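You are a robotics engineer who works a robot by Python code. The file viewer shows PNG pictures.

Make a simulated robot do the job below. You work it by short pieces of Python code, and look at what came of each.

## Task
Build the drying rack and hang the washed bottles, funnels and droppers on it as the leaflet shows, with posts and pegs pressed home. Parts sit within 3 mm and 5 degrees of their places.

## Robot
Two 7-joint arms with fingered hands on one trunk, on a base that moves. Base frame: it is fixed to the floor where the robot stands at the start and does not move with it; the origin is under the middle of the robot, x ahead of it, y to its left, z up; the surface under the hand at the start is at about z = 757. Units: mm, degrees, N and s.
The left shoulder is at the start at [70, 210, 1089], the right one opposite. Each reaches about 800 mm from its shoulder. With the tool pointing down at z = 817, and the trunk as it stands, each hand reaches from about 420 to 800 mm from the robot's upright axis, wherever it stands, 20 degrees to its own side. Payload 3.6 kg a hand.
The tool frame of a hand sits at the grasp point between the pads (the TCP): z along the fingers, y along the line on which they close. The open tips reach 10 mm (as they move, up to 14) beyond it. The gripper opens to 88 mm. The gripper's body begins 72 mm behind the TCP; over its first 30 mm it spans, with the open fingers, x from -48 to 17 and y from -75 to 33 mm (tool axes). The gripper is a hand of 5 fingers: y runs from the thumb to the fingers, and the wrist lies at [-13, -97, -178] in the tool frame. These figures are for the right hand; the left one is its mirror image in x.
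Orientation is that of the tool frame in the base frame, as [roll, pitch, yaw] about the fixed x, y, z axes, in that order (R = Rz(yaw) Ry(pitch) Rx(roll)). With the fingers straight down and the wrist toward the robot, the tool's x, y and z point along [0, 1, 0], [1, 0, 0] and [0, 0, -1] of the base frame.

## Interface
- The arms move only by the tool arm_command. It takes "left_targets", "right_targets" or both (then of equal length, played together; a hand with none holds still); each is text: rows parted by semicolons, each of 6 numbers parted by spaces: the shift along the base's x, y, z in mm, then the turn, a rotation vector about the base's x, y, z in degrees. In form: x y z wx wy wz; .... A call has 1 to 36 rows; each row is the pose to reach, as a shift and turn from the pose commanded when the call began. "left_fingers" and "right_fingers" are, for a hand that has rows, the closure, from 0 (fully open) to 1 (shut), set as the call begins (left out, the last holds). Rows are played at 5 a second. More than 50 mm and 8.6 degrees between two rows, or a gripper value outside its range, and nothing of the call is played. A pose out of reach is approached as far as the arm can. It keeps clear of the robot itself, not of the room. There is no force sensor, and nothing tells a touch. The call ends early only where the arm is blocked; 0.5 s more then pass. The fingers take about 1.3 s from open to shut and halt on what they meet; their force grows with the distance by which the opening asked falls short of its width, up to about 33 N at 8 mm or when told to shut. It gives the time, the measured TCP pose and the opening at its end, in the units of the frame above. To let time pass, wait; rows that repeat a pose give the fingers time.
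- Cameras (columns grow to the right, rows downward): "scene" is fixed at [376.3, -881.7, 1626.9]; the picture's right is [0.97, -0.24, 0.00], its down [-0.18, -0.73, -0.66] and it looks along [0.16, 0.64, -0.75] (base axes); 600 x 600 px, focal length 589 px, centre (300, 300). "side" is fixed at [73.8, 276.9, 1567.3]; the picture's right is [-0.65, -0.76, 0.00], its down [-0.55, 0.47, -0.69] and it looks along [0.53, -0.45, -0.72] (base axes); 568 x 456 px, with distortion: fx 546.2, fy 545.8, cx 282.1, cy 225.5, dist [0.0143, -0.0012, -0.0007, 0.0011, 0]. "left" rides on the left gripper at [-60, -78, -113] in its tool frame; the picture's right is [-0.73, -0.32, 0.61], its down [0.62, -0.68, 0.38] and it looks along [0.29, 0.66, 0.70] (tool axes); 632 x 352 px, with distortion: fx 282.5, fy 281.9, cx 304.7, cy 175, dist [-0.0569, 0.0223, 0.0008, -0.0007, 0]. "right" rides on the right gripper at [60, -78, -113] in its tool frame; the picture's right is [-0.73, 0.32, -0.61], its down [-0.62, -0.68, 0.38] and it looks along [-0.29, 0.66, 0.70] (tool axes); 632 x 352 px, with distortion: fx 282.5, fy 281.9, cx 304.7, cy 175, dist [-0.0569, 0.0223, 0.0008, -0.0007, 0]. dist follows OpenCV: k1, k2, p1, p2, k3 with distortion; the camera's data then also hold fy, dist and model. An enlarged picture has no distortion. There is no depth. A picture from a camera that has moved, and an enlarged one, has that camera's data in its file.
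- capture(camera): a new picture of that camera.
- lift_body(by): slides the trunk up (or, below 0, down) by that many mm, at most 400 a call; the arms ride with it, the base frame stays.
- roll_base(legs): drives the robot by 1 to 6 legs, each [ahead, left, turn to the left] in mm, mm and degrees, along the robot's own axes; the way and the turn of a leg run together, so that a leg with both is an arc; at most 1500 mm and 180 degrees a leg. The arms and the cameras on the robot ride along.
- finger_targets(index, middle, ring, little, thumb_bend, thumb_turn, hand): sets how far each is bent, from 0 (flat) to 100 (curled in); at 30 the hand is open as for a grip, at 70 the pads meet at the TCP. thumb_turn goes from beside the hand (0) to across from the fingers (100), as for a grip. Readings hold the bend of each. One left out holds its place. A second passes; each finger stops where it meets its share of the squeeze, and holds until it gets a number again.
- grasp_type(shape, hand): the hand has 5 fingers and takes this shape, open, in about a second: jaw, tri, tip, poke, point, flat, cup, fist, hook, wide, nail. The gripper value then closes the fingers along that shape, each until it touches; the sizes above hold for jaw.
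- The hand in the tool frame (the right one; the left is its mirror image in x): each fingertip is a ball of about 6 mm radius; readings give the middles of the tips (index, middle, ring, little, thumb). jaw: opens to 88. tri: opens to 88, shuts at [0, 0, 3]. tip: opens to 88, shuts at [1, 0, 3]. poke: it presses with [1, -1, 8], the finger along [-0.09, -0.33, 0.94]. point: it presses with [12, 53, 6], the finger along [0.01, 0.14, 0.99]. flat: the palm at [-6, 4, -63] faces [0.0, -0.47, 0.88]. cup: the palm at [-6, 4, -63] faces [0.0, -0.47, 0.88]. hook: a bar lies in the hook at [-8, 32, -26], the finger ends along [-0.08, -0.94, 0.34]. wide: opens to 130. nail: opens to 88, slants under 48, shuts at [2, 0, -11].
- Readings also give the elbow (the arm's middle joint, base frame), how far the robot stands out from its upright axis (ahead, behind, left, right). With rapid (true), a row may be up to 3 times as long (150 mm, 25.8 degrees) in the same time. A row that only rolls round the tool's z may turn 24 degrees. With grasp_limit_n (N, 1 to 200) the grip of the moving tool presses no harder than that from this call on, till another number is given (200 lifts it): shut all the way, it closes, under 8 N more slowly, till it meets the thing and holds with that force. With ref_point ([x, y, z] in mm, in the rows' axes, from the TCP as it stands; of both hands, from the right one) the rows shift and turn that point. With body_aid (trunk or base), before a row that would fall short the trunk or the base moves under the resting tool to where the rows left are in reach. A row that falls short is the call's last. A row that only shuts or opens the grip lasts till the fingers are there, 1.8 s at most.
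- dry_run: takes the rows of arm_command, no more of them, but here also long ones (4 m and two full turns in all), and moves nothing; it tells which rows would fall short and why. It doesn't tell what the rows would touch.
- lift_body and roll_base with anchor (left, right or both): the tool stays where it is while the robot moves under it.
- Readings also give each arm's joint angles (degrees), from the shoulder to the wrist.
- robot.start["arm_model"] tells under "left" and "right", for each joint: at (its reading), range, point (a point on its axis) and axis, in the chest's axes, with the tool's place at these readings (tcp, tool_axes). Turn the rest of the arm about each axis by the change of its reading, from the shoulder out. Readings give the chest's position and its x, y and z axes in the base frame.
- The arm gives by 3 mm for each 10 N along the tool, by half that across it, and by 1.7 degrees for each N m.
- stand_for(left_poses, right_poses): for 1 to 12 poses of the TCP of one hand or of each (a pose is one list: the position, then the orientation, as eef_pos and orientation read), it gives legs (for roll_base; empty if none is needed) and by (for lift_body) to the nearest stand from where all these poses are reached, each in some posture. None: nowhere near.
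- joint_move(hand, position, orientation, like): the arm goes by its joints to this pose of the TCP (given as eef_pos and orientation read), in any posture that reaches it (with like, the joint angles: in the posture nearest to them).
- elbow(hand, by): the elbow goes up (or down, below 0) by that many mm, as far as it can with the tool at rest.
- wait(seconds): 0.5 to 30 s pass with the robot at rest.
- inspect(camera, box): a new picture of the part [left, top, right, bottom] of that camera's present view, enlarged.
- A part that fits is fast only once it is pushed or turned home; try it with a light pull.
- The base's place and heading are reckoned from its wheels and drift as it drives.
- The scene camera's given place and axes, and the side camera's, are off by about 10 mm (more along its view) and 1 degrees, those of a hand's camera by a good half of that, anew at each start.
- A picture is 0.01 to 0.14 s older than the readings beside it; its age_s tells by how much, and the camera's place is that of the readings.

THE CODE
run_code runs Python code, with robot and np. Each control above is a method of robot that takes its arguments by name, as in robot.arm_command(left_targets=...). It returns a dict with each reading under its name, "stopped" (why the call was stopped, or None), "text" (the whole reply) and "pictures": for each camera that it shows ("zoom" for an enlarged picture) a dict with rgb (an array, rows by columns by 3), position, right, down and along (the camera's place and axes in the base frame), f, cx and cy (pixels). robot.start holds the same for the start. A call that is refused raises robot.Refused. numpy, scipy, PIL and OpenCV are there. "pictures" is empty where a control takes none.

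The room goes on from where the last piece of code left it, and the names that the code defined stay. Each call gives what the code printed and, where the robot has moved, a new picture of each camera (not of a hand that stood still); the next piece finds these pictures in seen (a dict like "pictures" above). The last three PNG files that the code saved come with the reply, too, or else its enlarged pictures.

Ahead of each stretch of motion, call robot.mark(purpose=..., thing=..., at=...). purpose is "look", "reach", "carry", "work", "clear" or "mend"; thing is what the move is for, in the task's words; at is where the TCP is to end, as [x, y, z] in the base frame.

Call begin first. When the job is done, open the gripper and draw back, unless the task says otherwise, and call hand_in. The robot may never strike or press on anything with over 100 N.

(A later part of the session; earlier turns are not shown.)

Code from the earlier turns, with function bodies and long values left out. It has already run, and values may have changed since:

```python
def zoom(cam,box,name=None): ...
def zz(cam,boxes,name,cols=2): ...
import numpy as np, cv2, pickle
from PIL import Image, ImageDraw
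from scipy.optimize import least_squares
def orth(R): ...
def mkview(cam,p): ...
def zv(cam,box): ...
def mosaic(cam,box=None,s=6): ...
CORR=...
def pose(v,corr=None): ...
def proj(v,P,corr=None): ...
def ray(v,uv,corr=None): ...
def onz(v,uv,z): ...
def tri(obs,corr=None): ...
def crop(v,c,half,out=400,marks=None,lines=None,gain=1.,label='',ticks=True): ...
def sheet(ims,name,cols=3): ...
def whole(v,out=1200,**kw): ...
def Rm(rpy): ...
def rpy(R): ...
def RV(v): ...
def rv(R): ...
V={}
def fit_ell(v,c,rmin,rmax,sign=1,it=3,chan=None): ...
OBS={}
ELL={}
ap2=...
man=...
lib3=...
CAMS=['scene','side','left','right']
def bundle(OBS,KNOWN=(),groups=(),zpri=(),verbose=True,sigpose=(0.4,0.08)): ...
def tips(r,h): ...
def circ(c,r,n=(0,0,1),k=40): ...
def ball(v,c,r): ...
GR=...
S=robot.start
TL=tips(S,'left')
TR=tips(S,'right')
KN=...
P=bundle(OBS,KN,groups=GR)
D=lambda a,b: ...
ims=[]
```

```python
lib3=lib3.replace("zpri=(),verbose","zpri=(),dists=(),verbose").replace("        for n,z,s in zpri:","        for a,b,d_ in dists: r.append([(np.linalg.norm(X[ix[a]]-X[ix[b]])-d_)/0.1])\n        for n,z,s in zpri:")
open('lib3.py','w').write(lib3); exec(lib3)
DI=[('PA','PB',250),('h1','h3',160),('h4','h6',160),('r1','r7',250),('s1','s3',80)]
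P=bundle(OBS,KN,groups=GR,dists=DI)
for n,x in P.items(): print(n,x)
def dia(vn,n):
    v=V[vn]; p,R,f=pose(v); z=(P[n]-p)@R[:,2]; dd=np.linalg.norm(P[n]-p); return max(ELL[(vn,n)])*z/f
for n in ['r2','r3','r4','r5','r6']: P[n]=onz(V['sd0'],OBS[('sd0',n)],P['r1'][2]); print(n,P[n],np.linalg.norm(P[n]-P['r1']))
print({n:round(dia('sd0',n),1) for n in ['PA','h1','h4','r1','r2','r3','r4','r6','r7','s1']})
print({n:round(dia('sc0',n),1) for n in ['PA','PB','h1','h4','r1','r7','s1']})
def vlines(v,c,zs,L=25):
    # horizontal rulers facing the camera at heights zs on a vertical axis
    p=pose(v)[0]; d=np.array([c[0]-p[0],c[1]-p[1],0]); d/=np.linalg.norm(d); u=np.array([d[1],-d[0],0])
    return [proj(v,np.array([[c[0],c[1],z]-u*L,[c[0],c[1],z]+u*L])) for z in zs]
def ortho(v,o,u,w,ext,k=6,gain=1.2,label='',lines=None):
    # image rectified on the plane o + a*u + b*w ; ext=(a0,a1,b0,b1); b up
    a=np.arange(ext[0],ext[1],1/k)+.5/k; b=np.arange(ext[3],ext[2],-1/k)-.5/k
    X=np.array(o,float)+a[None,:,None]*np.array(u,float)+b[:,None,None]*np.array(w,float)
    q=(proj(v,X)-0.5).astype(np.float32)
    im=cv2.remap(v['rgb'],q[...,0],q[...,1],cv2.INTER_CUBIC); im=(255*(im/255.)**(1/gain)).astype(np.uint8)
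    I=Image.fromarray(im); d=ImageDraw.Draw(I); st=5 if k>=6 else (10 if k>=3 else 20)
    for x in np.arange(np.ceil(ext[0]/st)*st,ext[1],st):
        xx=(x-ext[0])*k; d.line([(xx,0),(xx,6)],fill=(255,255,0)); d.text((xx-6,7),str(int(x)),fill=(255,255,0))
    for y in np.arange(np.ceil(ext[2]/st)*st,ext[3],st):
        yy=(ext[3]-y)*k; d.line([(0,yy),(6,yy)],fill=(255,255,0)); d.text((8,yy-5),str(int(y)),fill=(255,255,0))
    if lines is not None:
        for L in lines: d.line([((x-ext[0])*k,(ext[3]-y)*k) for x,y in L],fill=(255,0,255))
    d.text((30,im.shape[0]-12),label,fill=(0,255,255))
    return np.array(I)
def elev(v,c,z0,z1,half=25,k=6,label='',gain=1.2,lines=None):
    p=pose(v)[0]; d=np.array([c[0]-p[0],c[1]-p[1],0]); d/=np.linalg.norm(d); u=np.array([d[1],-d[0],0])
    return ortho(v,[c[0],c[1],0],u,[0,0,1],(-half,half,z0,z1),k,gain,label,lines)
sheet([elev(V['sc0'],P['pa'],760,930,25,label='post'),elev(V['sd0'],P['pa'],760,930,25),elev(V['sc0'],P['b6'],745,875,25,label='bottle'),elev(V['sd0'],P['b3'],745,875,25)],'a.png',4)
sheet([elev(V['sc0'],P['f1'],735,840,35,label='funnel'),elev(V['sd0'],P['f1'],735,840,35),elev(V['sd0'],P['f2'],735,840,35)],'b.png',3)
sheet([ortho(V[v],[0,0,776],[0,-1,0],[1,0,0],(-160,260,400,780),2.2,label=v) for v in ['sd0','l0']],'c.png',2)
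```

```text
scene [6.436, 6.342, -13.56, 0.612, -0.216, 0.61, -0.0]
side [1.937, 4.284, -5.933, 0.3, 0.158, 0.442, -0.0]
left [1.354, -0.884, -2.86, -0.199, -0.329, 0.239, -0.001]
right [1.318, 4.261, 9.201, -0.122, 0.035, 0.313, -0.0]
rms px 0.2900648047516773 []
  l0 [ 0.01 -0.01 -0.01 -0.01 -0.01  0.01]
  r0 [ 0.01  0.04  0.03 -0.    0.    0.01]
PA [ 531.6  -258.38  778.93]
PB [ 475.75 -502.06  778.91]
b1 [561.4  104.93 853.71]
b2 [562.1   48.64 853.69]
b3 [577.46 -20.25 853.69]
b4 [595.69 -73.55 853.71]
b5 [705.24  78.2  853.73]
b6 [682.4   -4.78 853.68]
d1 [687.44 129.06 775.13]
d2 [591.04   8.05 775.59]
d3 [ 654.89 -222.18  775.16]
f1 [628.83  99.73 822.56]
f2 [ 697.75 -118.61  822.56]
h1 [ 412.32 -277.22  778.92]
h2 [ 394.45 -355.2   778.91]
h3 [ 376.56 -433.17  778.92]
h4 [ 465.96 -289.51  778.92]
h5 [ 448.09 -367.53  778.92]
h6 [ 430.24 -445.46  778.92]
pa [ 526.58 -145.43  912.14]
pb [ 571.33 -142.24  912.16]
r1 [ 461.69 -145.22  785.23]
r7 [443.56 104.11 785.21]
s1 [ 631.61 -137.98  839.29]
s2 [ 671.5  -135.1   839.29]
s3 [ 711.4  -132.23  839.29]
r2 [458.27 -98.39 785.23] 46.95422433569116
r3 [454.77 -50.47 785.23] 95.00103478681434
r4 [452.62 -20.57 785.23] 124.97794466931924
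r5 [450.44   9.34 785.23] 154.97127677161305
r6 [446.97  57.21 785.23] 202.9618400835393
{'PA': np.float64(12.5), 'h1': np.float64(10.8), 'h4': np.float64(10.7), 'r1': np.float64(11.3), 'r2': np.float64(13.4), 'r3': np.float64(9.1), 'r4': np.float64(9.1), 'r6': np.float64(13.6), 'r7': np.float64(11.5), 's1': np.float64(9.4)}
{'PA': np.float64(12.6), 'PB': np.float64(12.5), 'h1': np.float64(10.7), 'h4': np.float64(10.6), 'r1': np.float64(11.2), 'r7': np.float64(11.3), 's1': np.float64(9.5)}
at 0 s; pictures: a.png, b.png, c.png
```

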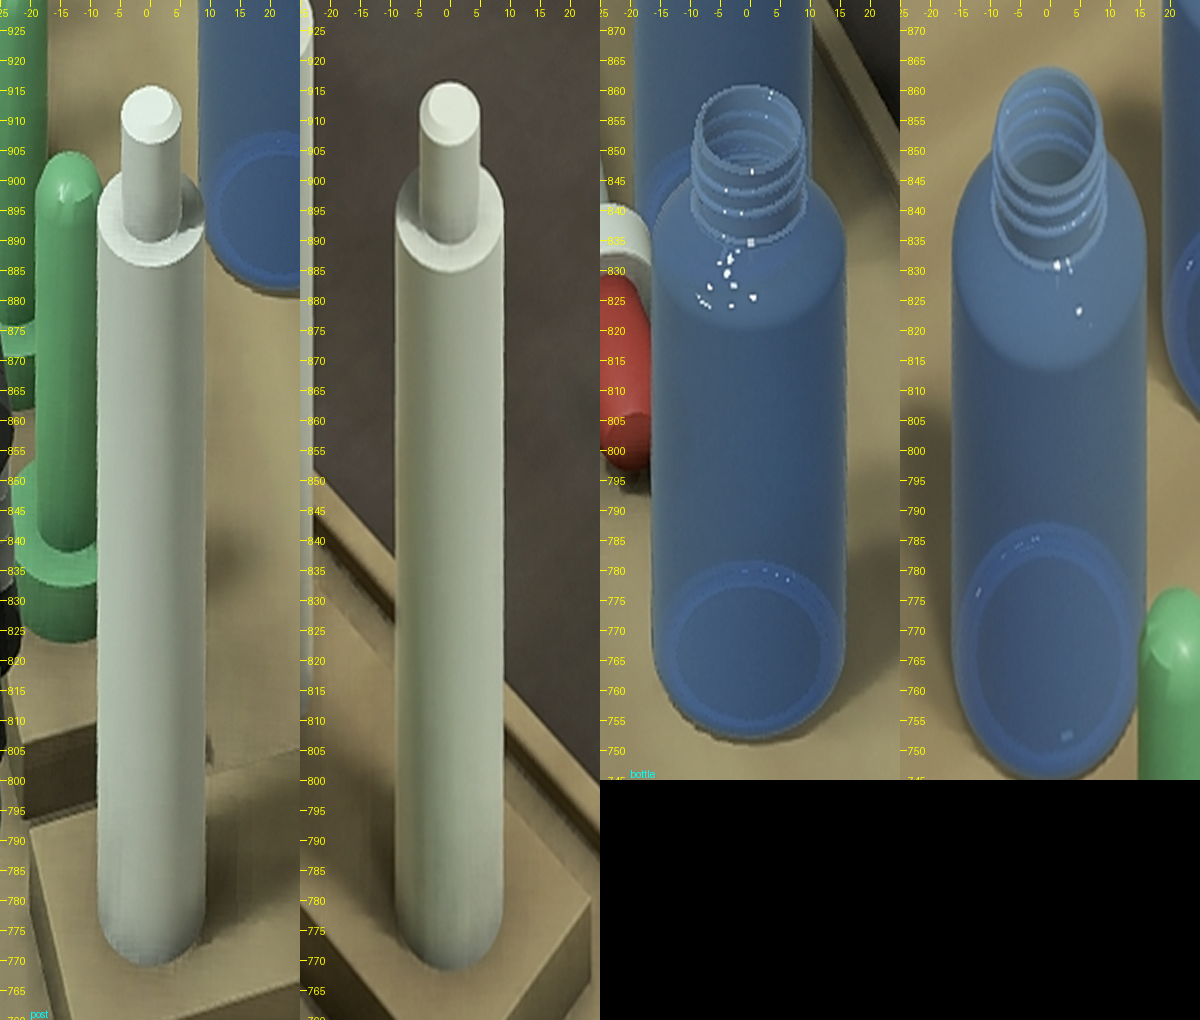

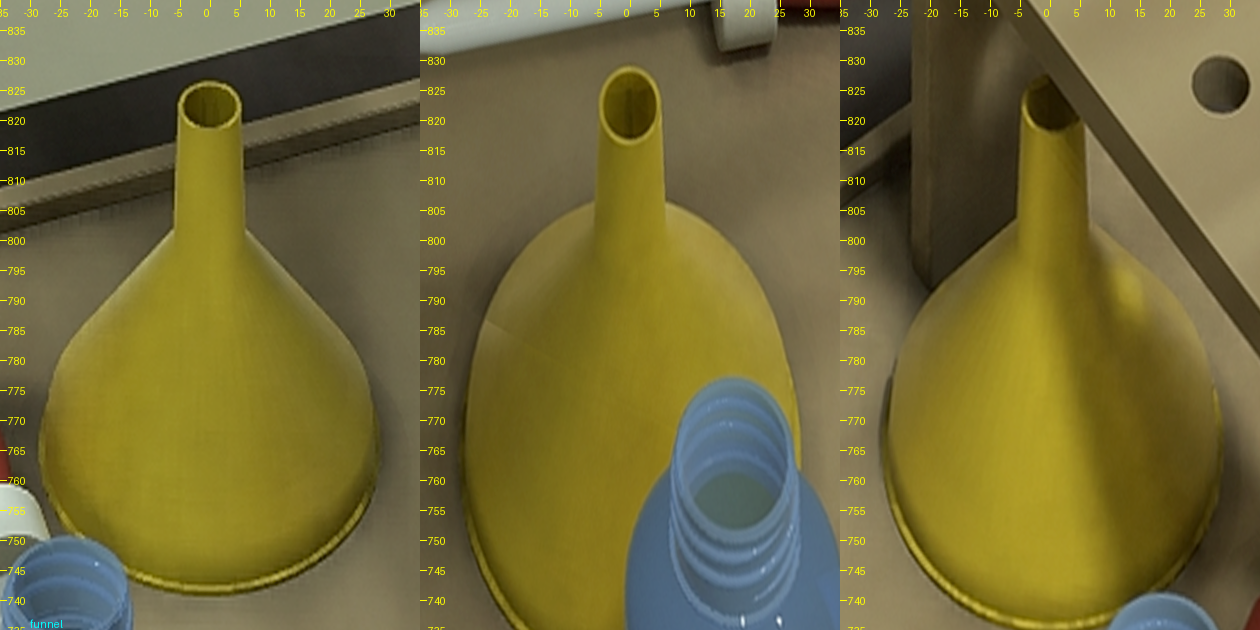

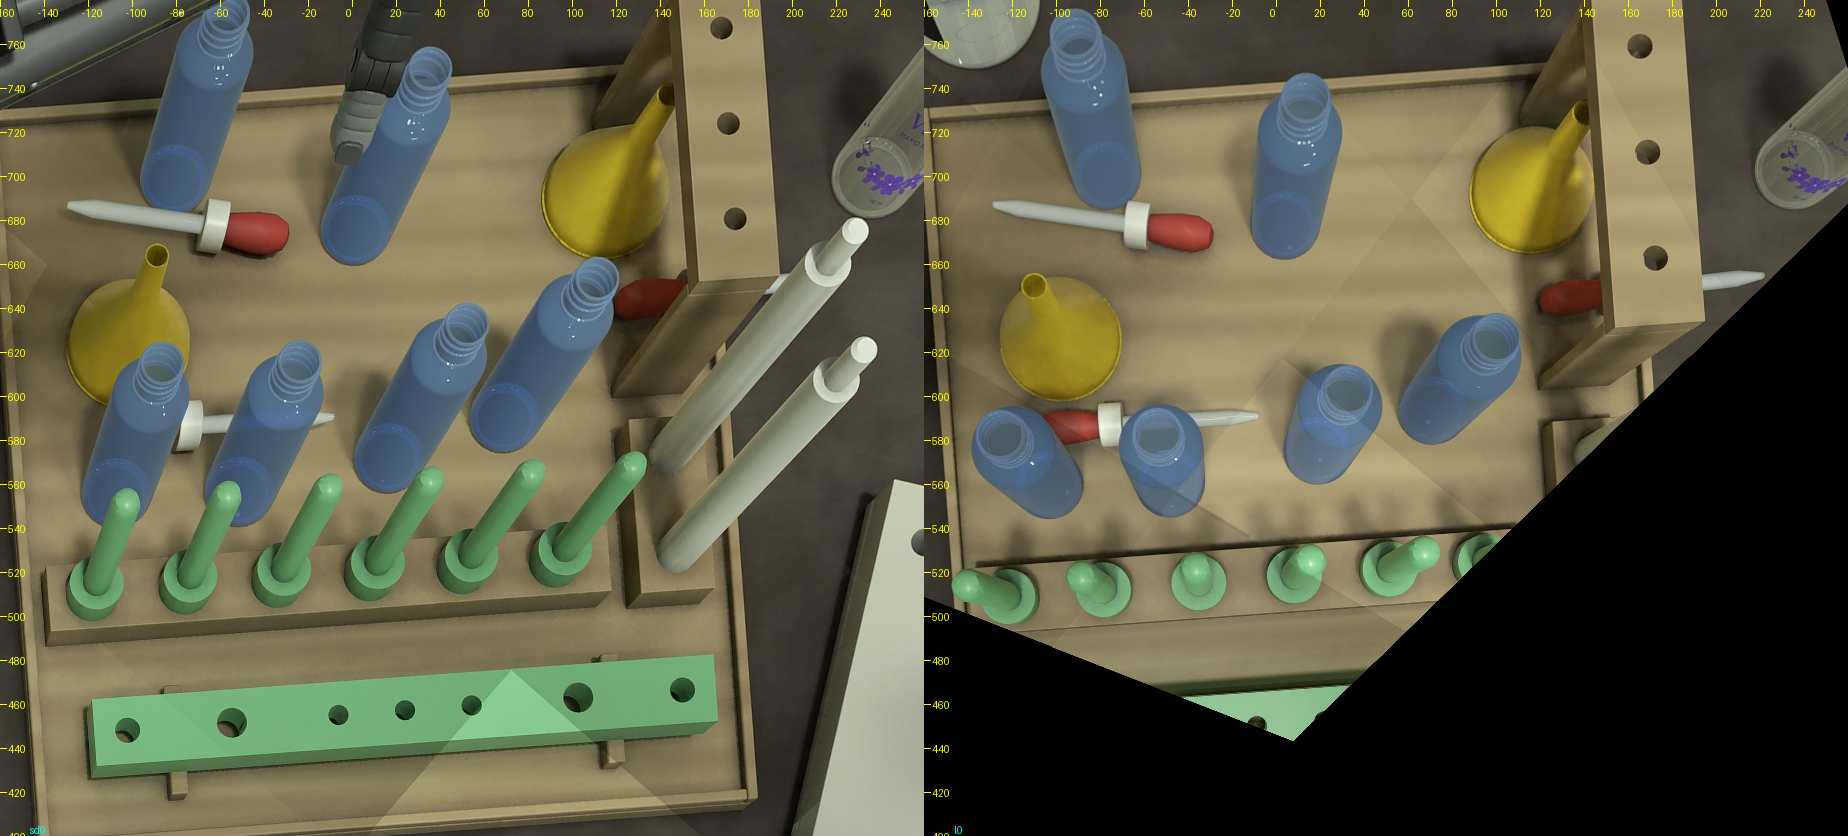

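```python
k=2.1436
pg_sd=[(373,755),(434,708),(492,664),(547,621),(600,579),(651,541)]
pg_sc=[(281,447),(296,483),(312,520),(329,557),(346,598),(363,638)]
for i,(a,b) in enumerate(zip(pg_sd,pg_sc)):
    X,e=tri([(V['sd0'],np.array(a)*k),(V['sc0'],np.array(b)*2.018)]); print(i,X,e); P['g%d'%(i+1)]=X
sheet([elev(V['sc0'],P['g1'],760,850,20,label='peg1'),elev(V['sd0'],P['g1'],760,850,20),elev(V['sc0'],P['g3'],760,850,20,label='peg3'),elev(V['sd0'],P['g3'],760,850,20),elev(V['sd0'],P['g6'],760,850,20,label='6'),elev(V['r0'],P['g6'],760,850,20)],'a.png',6)
def tp(name,**kw):
    sc={'sc0':(2.018,0),'sd0':(2.1436,0),'l0':(2.0215,0),'r0':(2.0215,725)}
    X,e=tri([(V[a],np.array([u[0],u[1]-sc[a][1]])*sc[a][0]) for a,u in kw.items()]); print(name,X,e); P[name]=X; return X
tp('st_a',sc0=(501,658),sd0=(609,447),l0=(1203,219))
tp('st_b',sc0=(516,691),sd0=(643,421),l0=(1277,161))
tp('st_c',sc0=(706,644),sd0=(514,325),l0=(1021,73))
tp('st_d',sc0=(688,612),sd0=(478,349),l0=(973,118))
tp('tray1',sc0=(246,858),sd0=(873,636),r0=(101,1140))
tp('tray2',sc0=(137,536),sd0=(478,994))
tp('tray3',sc0=(735,731),r0=(424,844))
tp('tray4',sd0=(137,629),l0=(687,427))
tp('c1',sc0=(208,880),sd0=(923,633),r0=(91,1197));tp('c2',sc0=(482,873),sd0=(786,457),r0=(368,1036));tp('c3',sc0=(504,1317),sd0=(1114,323));tp('c4',sc0=(172,1326),sd0=(1271,468))
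tp('violet',sc0=(727,750),sd0=(647,267),r0=(514,875))
tp('spray',sc0=(722,881),sd0=(797,218),r0=(610,987))
tp('water',sc0=(650,281),sd0=(61,393))
tp('pink',sc0=(932,628),sd0=(462,178),r0=(556,751))
tp('leaf_bl',sc0=(735,903),sd0=(703,333),r0=(511,981))
sheet([ortho(V[v],[0,0,775],[0,-1,0],[1,0,0],(-140,-15,655,705),7,label=v) for v in ['sd0','l0','sc0']],'b.png',1)
sheet([ortho(V[v],[0,0,775],[0,-1,0],[1,0,0],(105,235,620,680),7,label=v) for v in ['sc0','l0','r0']]+[ortho(V[v],[0,0,775],[0,-1,0],[1,0,0],(-120,0,560,620),7,label=v) for v in ['l0','sd0']],'c.png',2)
```

```text
0 [507.76 118.57 846.25] [0.03, 0.03]
1 [510.7   76.61 845.65] [0.22, 0.22]
2 [513.7   34.97 844.99] [0.13, 0.13]
3 [516.86  -6.56 845.5 ] [0.13, 0.13]
4 [519.86 -49.   845.47] [0.36, 0.36]
5 [521.96 -90.1  846.26] [0.04, 0.04]
st_a [ 605.15 -123.54  838.6 ] [0.28, 0.99, 0.77]
st_b [ 606.89 -155.31  839.96] [0.68, 0.4, 0.94]
st_c [ 736.58 -146.56  840.48] [0.25, 0.2, 0.27]
st_d [ 735.4  -114.11  838.91] [0.51, 0.4, 0.15]
tray1 [ 420.47 -186.66  767.51] [0.53, 1.17, 0.7]
tray2 [395.38 139.3  770.08] [0.13, 0.13]
tray3 [ 758.86 -162.84  768.88] [0.26, 0.26]
tray4 [733.67 164.39 768.37] [0.97, 0.97]
c1 [ 395.07 -206.19  777.95] [0.58, 0.52, 0.38]
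c2 [ 560.12 -244.47  778.19] [0.21, 0.03, 0.18]
c3 [ 495.42 -526.66  778.41] [0.3, 0.3]
c4 [ 330.89 -488.76  779.27] [0.47, 0.47]
violet [ 711.54 -246.46  851.75] [0.74, 1.27, 1.72]
spray [ 667.66 -352.87  868.5 ] [0.37, 0.5, 0.45]
water [789.39 140.14 923.15] [0.7, 0.7]
pink [ 865.   -196.46  868.68] [0.33, 0.66, 0.89]
leaf_bl [ 707.54 -296.59  761.74] [2.48, 1.64, 0.87]
at 0 s; pictures: a.png, b.png, c.png
```

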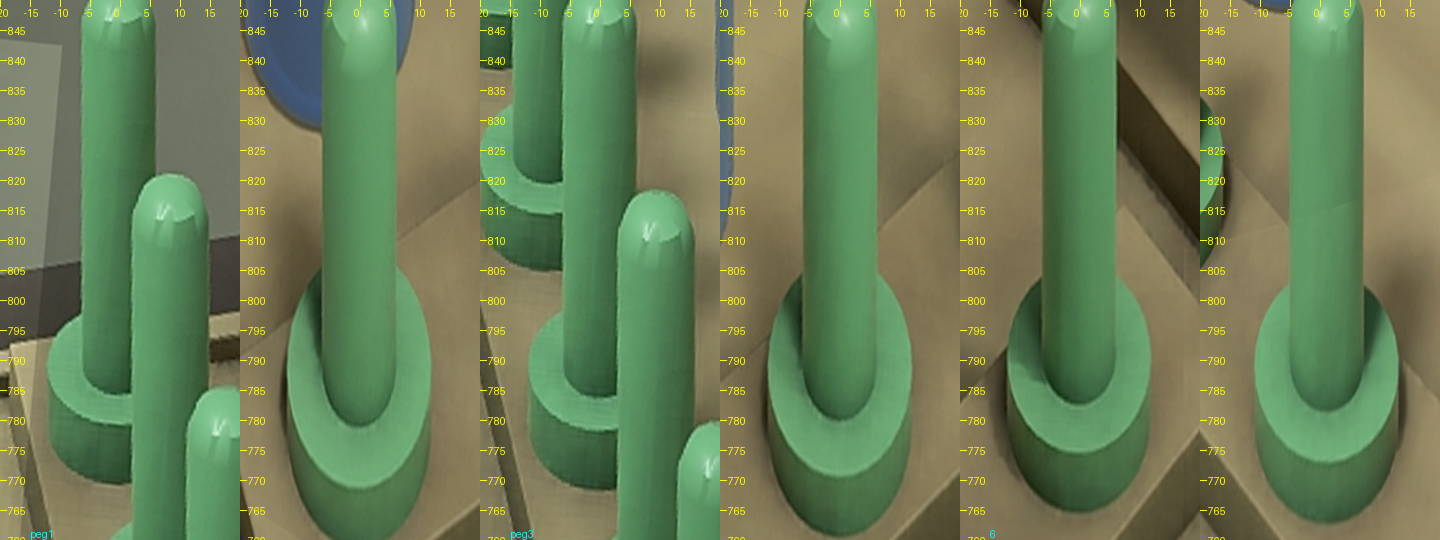

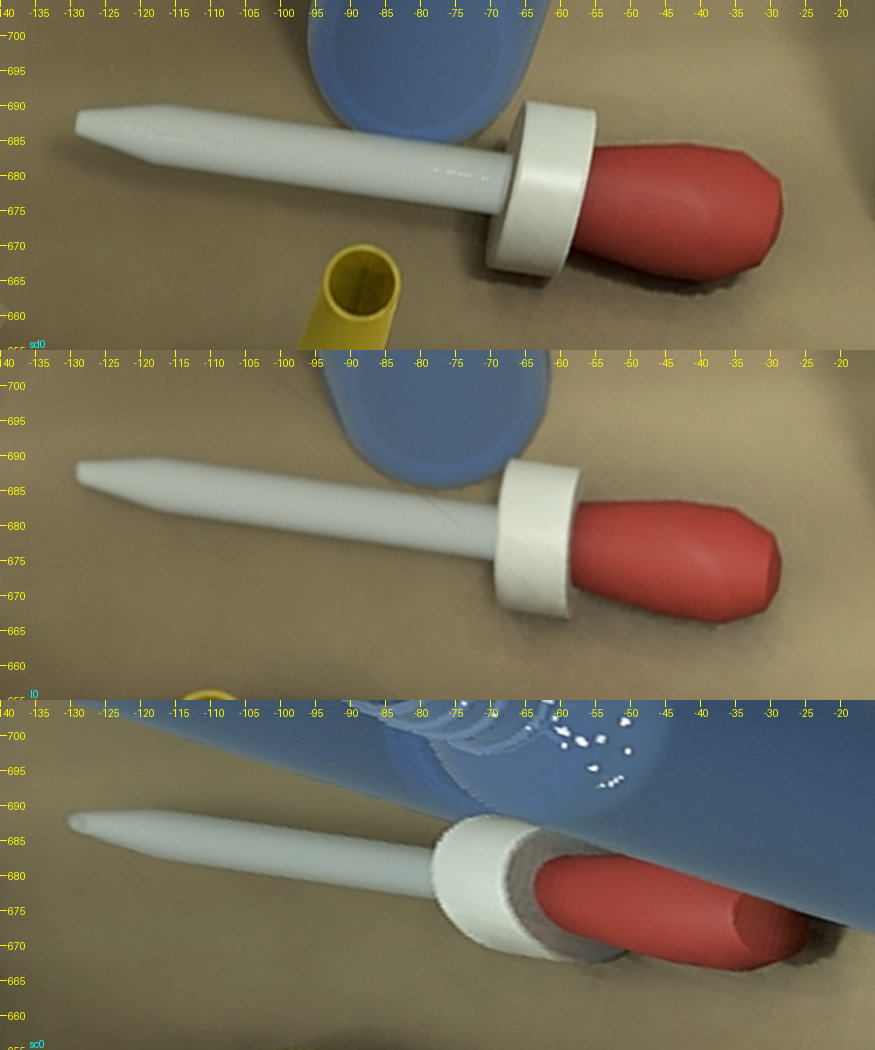

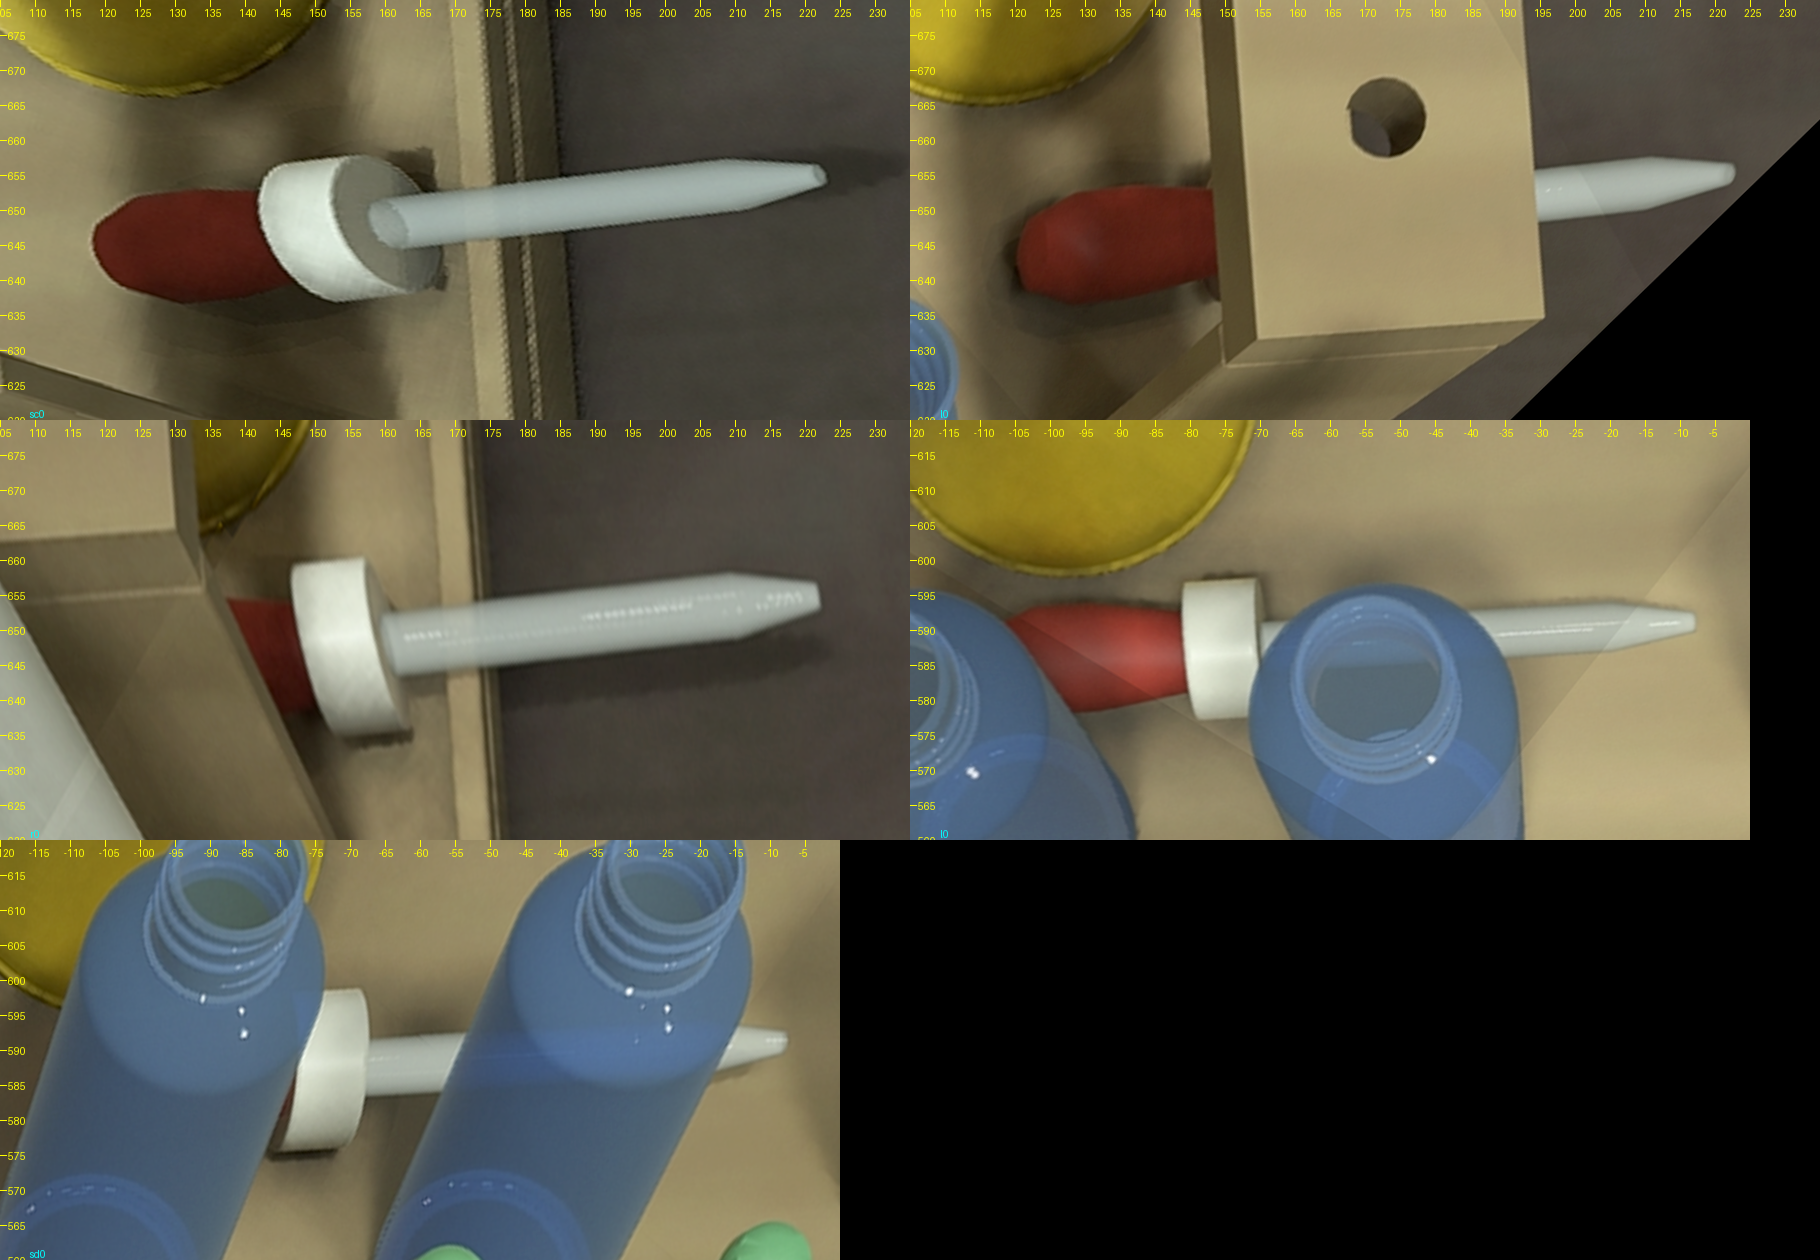

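```python
def tool(r,h): return np.array(r[h+'_eef_pos'],float),Rm(r[h+'_orientation'])
pl,Rl=tool(S,'left'); pr,Rr=tool(S,'right')
V['sc0b']=mosaic('scene',[0,0,320,330]); V['sd0b']=mosaic('side',[380,0,568,200])
sheet([ortho(V['sc0b'],pl+Rl[:,0]*-5,Rl[:,1],-Rl[:,2],(-180,80,-20,260),3.4,gain=1.8,label='left from scene x=-5'),ortho(V['sd0b'],pr+Rr[:,0]*5,Rr[:,1],-Rr[:,2],(-180,80,-20,260),3.4,gain=1.8,label='right from side x=5')],'a.png',2)
sheet([ortho(V['sc0b'],pr+Rr[:,0]*-36,Rr[:,1],-Rr[:,2],(-180,80,-20,260),3.4,gain=1.8,label='right from scene x=-36'),ortho(V['sd0b'],pr+Rr[:,1]*-50,Rr[:,0],-Rr[:,2],(-130,130,-20,260),3.4,gain=1.8,label='right from side y=-50')],'b.png',2)
Image.fromarray(whole(V['sc0b'],1300,gain=1.5)).save('c.png')
```

```text
at 0 s; pictures: a.png, b.png, c.png
```

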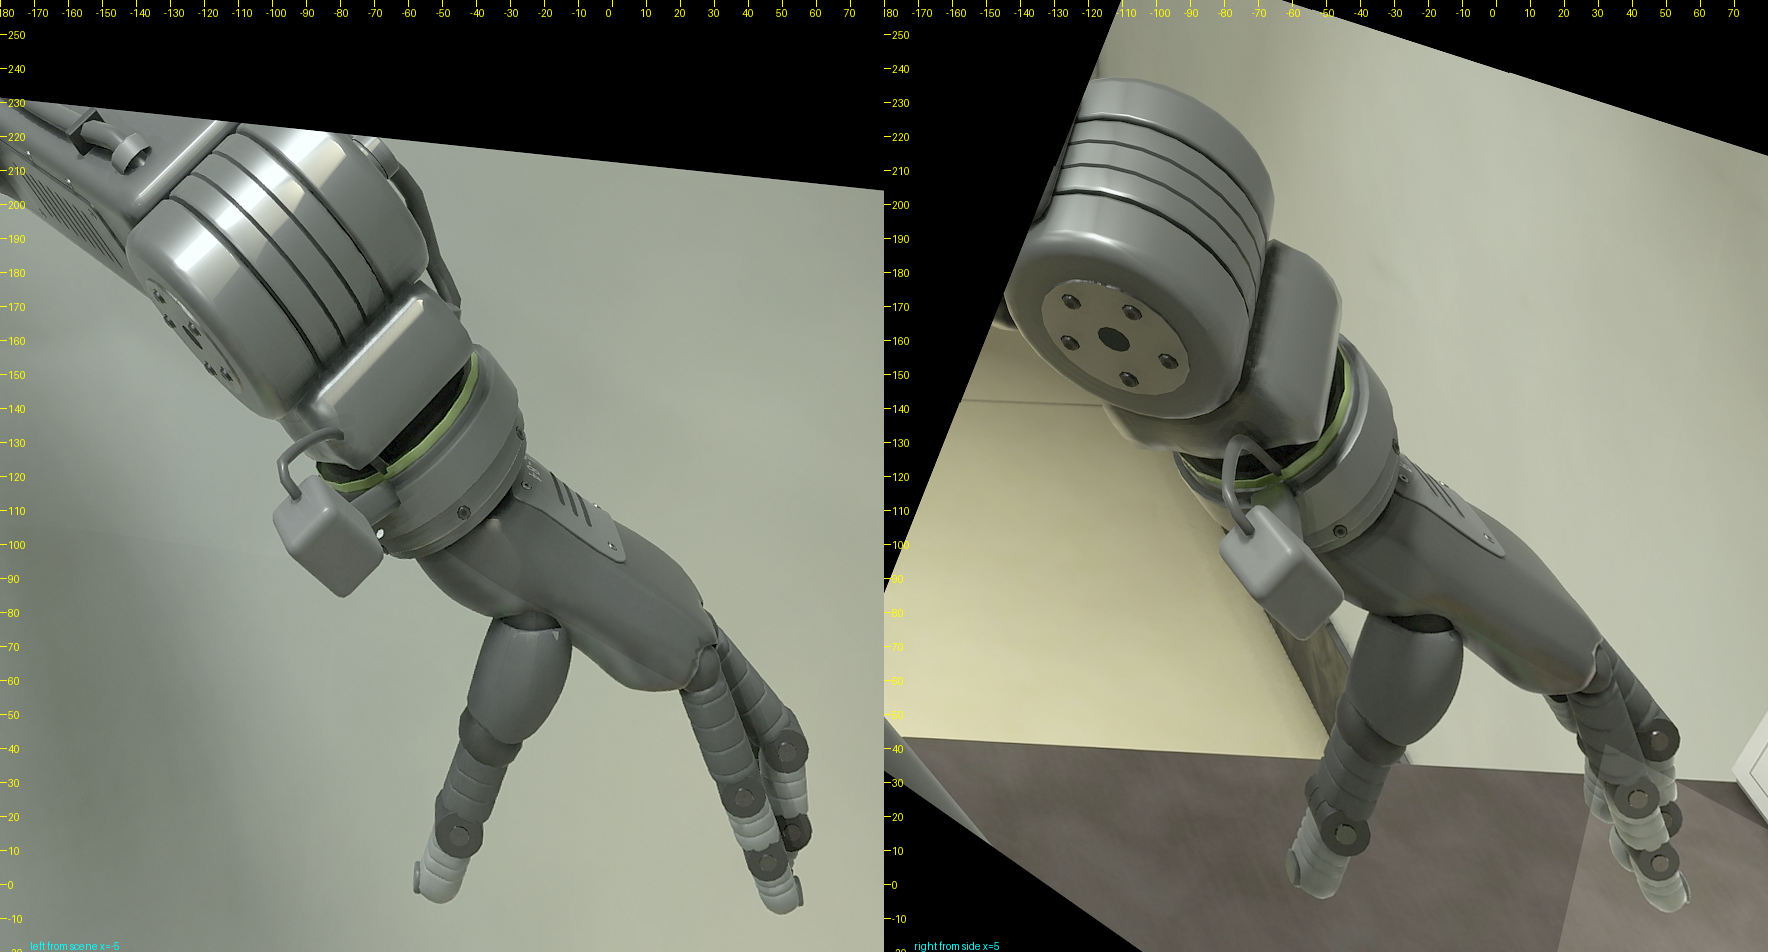

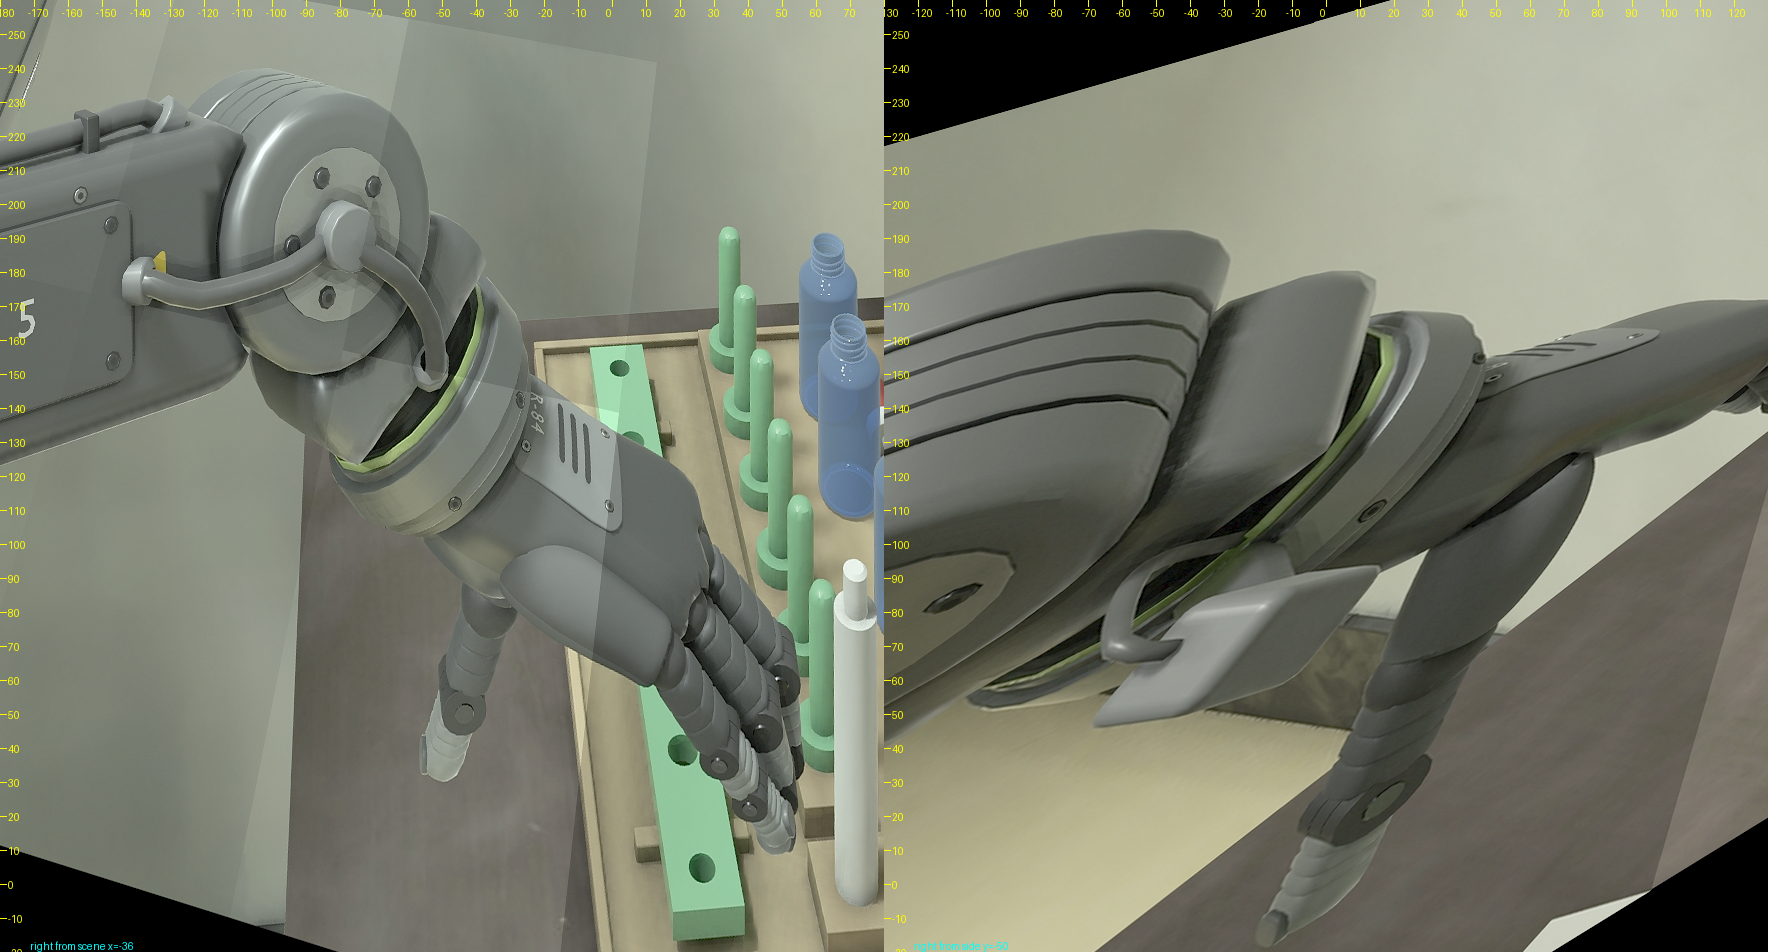

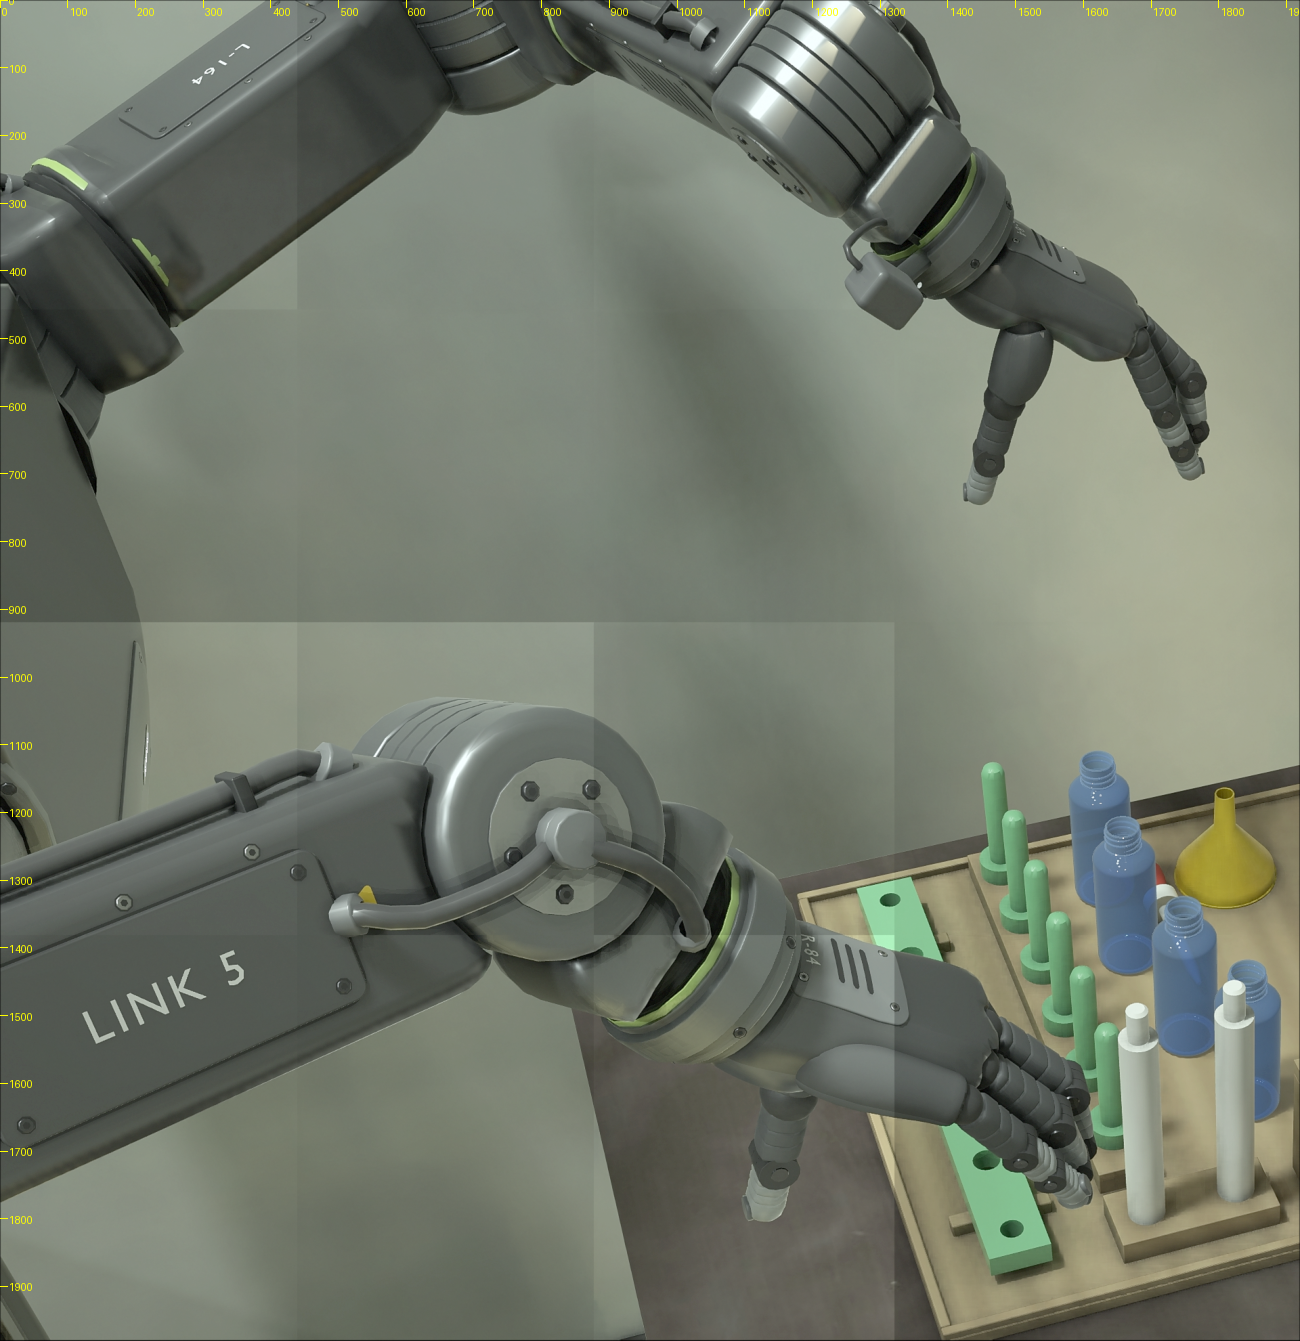

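```python
lib4=r'''
AM=robot.start['arm_model']
CH0=np.array(robot.start['chest position']); 
def fk(h,q,ch=None,Rc=np.eye(3),allp=False):
    m=AM[h]; R=np.eye(3); t=np.zeros(3); pts=[]; axs=[]
    for i in range(7):
        a=np.array(m['axis'][i]); a/=np.linalg.norm(a); p=np.array(m['point'][i])
        pts.append(R@p+t); axs.append(R@a)
        Ri=RV(a*(q[i]-m['at'][i])); t=R@(p-Ri@p)+t; R=R@Ri
    ch=CH0 if ch is None else np.array(ch)
    p=Rc@(R@np.array(m['tcp'])+t)+ch; Rt=Rc@R@orth(np.array(m['tool_axes']).T)
    if allp: return p,Rt,np.array(pts)@Rc.T+ch,np.array(axs)@Rc.T
    return p,Rt
def ik(h,p,R,q0=None,ch=None,margin=3,n=60):
    lim=np.array(AM[h]['range']); lo=lim[:,0]+margin; hi=lim[:,1]-margin
    q=np.clip(np.array(AM[h]['at'] if q0 is None else q0,float),lo,hi)
    for _ in range(n):
        a,B,pts,axs=fk(h,q,ch,allp=True)
        e=np.r_[p-a,200*np.radians(rv(R@B.T))]
        if np.linalg.norm(e)<0.2: break
        J=np.r_[np.cross(axs,a-pts).T,200*axs.T]
        act=np.ones(7)
        for k in range(3):
            Ja=J*act; dq=np.degrees(Ja.T@np.linalg.solve(Ja@Ja.T+100*np.eye(6),e))
            bad=((q<=lo+1e-6)&(dq<0))|((q>=hi-1e-6)&(dq>0))
            if not bad.any(): break
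            act[bad]=0
        dq*=min(1,15/max(1e-9,np.abs(dq).max())); q=np.clip(q+dq,lo,hi)
    return q,np.linalg.norm(e)
def axes(z,y):
    z=np.array(z,float); z/=np.linalg.norm(z); y=np.array(y,float); y=y-z*(y@z); y/=np.linalg.norm(y); return np.array([np.cross(y,z),y,z]).T
def down(yaw=0): return RV([0,0,yaw])@axes([0,0,-1],[1,0,0])
# ---- hand model (right; left mirrored in x)
MCP=np.array([[8,25,-68],[-8,27,-70],[-23,24,-70],[-38,18,-68.]]); FL=[(41,20,13.5),(41,25,15.5),(41,22,14.5),(30,17,13.5)]
def finger(i,tip):
    m=MCP[i]; d=np.array(tip[1:])-m[1:]; L=np.linalg.norm(d); l=FL[i]
    lo,hi=0,1.9
    for _ in range(25):
        b=(lo+hi)/2; an=np.array([0,b,1.75*b]); v=np.array([np.sum(l*np.sin(-an)),np.sum(l*np.cos(an))])
        if np.linalg.norm(v)>L: lo=b
        else: hi=b
    a0=np.arctan2(d[0],d[1])-np.arctan2(v[0],v[1]); pts=[m]; c=m[1:].copy(); s=0
    for k in range(3):
        c=c+l[k]*np.array([np.sin(a0-an[k]),np.cos(a0-an[k])]); s+=l[k]
        pts.append(np.r_[m[0]+(tip[0]-m[0])*s/sum(l),c])
    pts[-1]=np.array(tip,float); return np.array(pts)
def seg(a,b,r0,r1,st=5):
    n=max(2,int(np.linalg.norm(np.array(b)-a)/st)+1); t=np.linspace(0,1,n)[:,None]
    return np.c_[np.array(a)*(1-t)+np.array(b)*t,r0*(1-t)+r1*t]
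def handS(h,T):
    T=np.array(T,float).copy()
    if h=='left': T[:,0]*=-1
    S=[];N=[]
    def add(s,n): S.append(s); N.extend([n]*len(s))
    for i,nm in enumerate(['index','middle','ring','little']):
        f=finger(i,T[i]); add(seg(f[0],f[1],8,7.5),nm); add(seg(f[1],f[2],7.5,7),nm); add(seg(f[2],f[3],7,6),nm+'tip')
    c=np.array([0,-22,-80.]); t=T[4]; u=(t-c); L=np.linalg.norm(u); u/=L
    bow=np.sqrt(max(0,86.**2-L**2))*0.4; w=np.array([0,-u[2],u[1]])
    a=c+u*L*0.45+w*bow*0.6; b=c+u*L*0.76+w*bow*0.6
    add(seg(c+(a-c)*0.2,c+(a-c)*0.6,14,14),'thenar'); add(seg(c+(a-c)*0.6,a,14,9),'thenar'); add(seg(a,b,9,7.5),'thumb'); add(seg(b,t,7.5,6),'thumbtip')
    for x in (-34,-22,-10,3): add(seg([x,14,-75],[-13+(x+15)*0.6,-38,-104],14,20,8),'palm')
    add(seg([-13,-50,-116],[-13,-80,-156],39,44,15),'flange'); add(np.array([[-13,-97,-178,58.]]),'wrist')
    add(np.array([[64,-86,-122,22.],[40,-75,-122,14]]),'camera')
    S=np.concatenate(S)
    if h=='left': S[:,0]*=-1
    return S,np.array(N)
def tipsfor(h,op,shape='jaw'):
    y=op/2+6; T=np.array([[5,y,2.5],[-9,y,3],[-23,y,0],[-36,y+1,-10-6*op/88],[0,-y,2.]])
    if shape in('tri','tip'): T[2]=[-23,50,0];T[3]=[-36,48,-16]
    if shape=='tip': T[1]=[-9,50,3]; T[0,0]=1+4*op/88
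    if h=='left': T[:,0]*=-1
    return T
# ---- world model
def sd_cap(X,a,b,r):
    a=np.array(a,float);b=np.array(b,float);d=b-a;t=np.clip((X-a)@d/(d@d),0,1); return np.linalg.norm(X-a-t[:,None]*d,axis=1)-r
def sd_cyl(X,a,b,r):
    a=np.array(a,float);b=np.array(b,float);d=b-a;L=np.linalg.norm(d);d/=L;t=(X-a)@d; rr=np.linalg.norm(X-a-t[:,None]*d,axis=1)-r; hh=np.abs(t-L/2)-L/2
    return np.minimum(np.maximum(rr,hh),0)+np.hypot(np.maximum(rr,0),np.maximum(hh,0))
def sd_box(X,c,hs,yaw):
    q=np.abs((X-np.array(c))@RV([0,0,yaw]))-np.array(hs); return np.linalg.norm(np.maximum(q,0),axis=1)+np.minimum(q.max(1),0)
def rev(base,ax,prof):
    base=np.array(base,float); ax=np.array(ax,float); ax/=np.linalg.norm(ax)
    return [(sd_cyl,(base+ax*a,base+ax*b,r)) for a,b,r in prof]
BOT=[(0,71,16.4),(71,74,13.5),(74,89,9.6)]   # from bottom
FUN=[(0,10,28.2),(10,14,26),(14,18,23),(18,22,19.5),(22,26,16),(26,30,12.5),(30,34,9),(34,57.5,6)] # from rim
DRO=[(0,61,3.6),(61,71,10),(71,101,8)] # from tip
PEG=[(0,10,12),(10,72,6.2)]
POST=[(0,116,9),(116,134,5)]
def clear(h,p,R,T,W,skip=(),top=4):
    S,N=handS(h,T); X=S[:,:3]@R.T+p; out=[]
    for n,L in W.items():
        if n in skip: continue
        d=np.min([f(X,*a) for f,a in L],axis=0)-S[:,3]; i=d.argmin(); out.append((round(float(d[i]),1),n,str(N[i])))
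    return sorted(out)[:top]
'''
open('lib4.py','w').write(lib4); exec(lib4)
UP=np.array([0,0,1.]); TY=4.16
W={}
W['table']=[(sd_box,([620,-250,737],[290,480,20],0))]
W['tray']=[(sd_box,([577,-11.5,761],[170,164,4],TY))]
for nm,c,hs in [('a',[0,162],[170,2]),('b',[0,-162],[170,2]),('c',[168,0],[2,164]),('d',[-168,0],[2,164])]:
    W['tray'].append((sd_box,(np.array([577,-11.5,765])+RV([0,0,TY])@[c[0],c[1],0],[hs[0],hs[1],4],TY)))
W['plate']=[(sd_box,([445.4,-366.5,768],[85,145,11],-12.9))]
sc_=np.array([671.5,-135.1,0]); ux=RV([0,0,TY])@[1,0,0]
W['stand']=[(sd_box,(sc_+[0,0,835.3],[65.5,16,4],TY))]+[(sd_box,(sc_+s*62*ux+[0,0,798],[3.5,16,33],TY)) for s in(-1,1)]
W['pegholder']=[(sd_box,([515.2,14,772],[15,126,7],TY))]; W['postholder']=[(sd_box,([549,-143.8,771.5],[42,18,6.5],TY))]
for i in range(1,7):
    W['b%d'%i]=rev([*P['b%d'%i][:2],765],UP,BOT); W['g%d'%i]=rev([*P['g%d'%i][:2],779],UP,PEG)
for n in('f1','f2'): W[n]=rev([*P[n][:2],765],UP,FUN)
for n in('pa','pb'): W[n]=rev([*P[n][:2],778],UP,POST)
DR={'d1':(np.array([687.6,129.2,775.1]),np.array([674.3,28.7,774.6])),'d2':(np.array([591.2,7.8,775.5]),np.array([585.2,108.5,774.6])),'d3':(np.array([655.0,-222.3,775.2]),np.array([643.8,-121.5,774.6]))}
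for n,(a,b) in DR.items(): W[n]=rev(a,b-a,DRO)
W['rail']=[(sd_box,([452.6,-20.6,778.5],[15,140,6.7],TY))]
W['violet']=rev([*P['violet'][:2],757],UP,[(0,72,18),(72,96,11)]); W['spray']=rev([*P['spray'][:2],757],UP,[(0,80,16),(80,112,11)]); W['water']=rev([*P['water'][:2],757],UP,[(0,140,30),(140,168,13)])
W['pink']=rev([*P['pink'][:2],757],UP,[(0,112,16)])
def wire(v,W,names=None):
    Ls=[]
    for n,L in W.items():
        if names and n not in names: continue
        for f,a in L:
            if f is sd_cyl: 
                d=np.array(a[1])-a[0]; Ls+= [proj(v,circ(a[0],a[2],d)),proj(v,circ(a[1],a[2],d))]
            elif f is sd_box and n!='table':
                C=np.array([[-1,-1],[1,-1],[1,1],[-1,1],[-1,-1]])
                for s in(-1,1): Ls.append(proj(v,np.array(a[0])+(np.c_[C,s*np.ones(5)]*a[1])@RV([0,0,a[2]]).T))
    return Ls
Image.fromarray(crop(V['sc0'],(1000,1400),(800,900),1100,lines=wire(V['sc0'],W))).save('a.png')
Sx,_=handS('left',S['left_fingertips']); Sy,_=handS('right',S['right_fingertips'])
sheet([crop(V['sc0b'],(1500,400),400,800,lines=[ball(V['sc0b'],pl+Rl@s[:3],s[3]) for s in Sx],gain=1.6),crop(V['sc0b'],(1200,1450),450,800,lines=[ball(V['sc0b'],pr+Rr@s[:3],s[3]) for s in Sy],gain=1.6)],'b.png')
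for h in('left','right'): p,R=fk(h,S[h+'_joint angles']); print(p,rpy(R))
```

```text
[ 559.72   90.82 1033.22] [179.89   0.02  90.03]
[ 408.76 -336.97 1043.09] [179.83  -0.03  90.  ]
at 0 s; pictures: a.png, b.png
```

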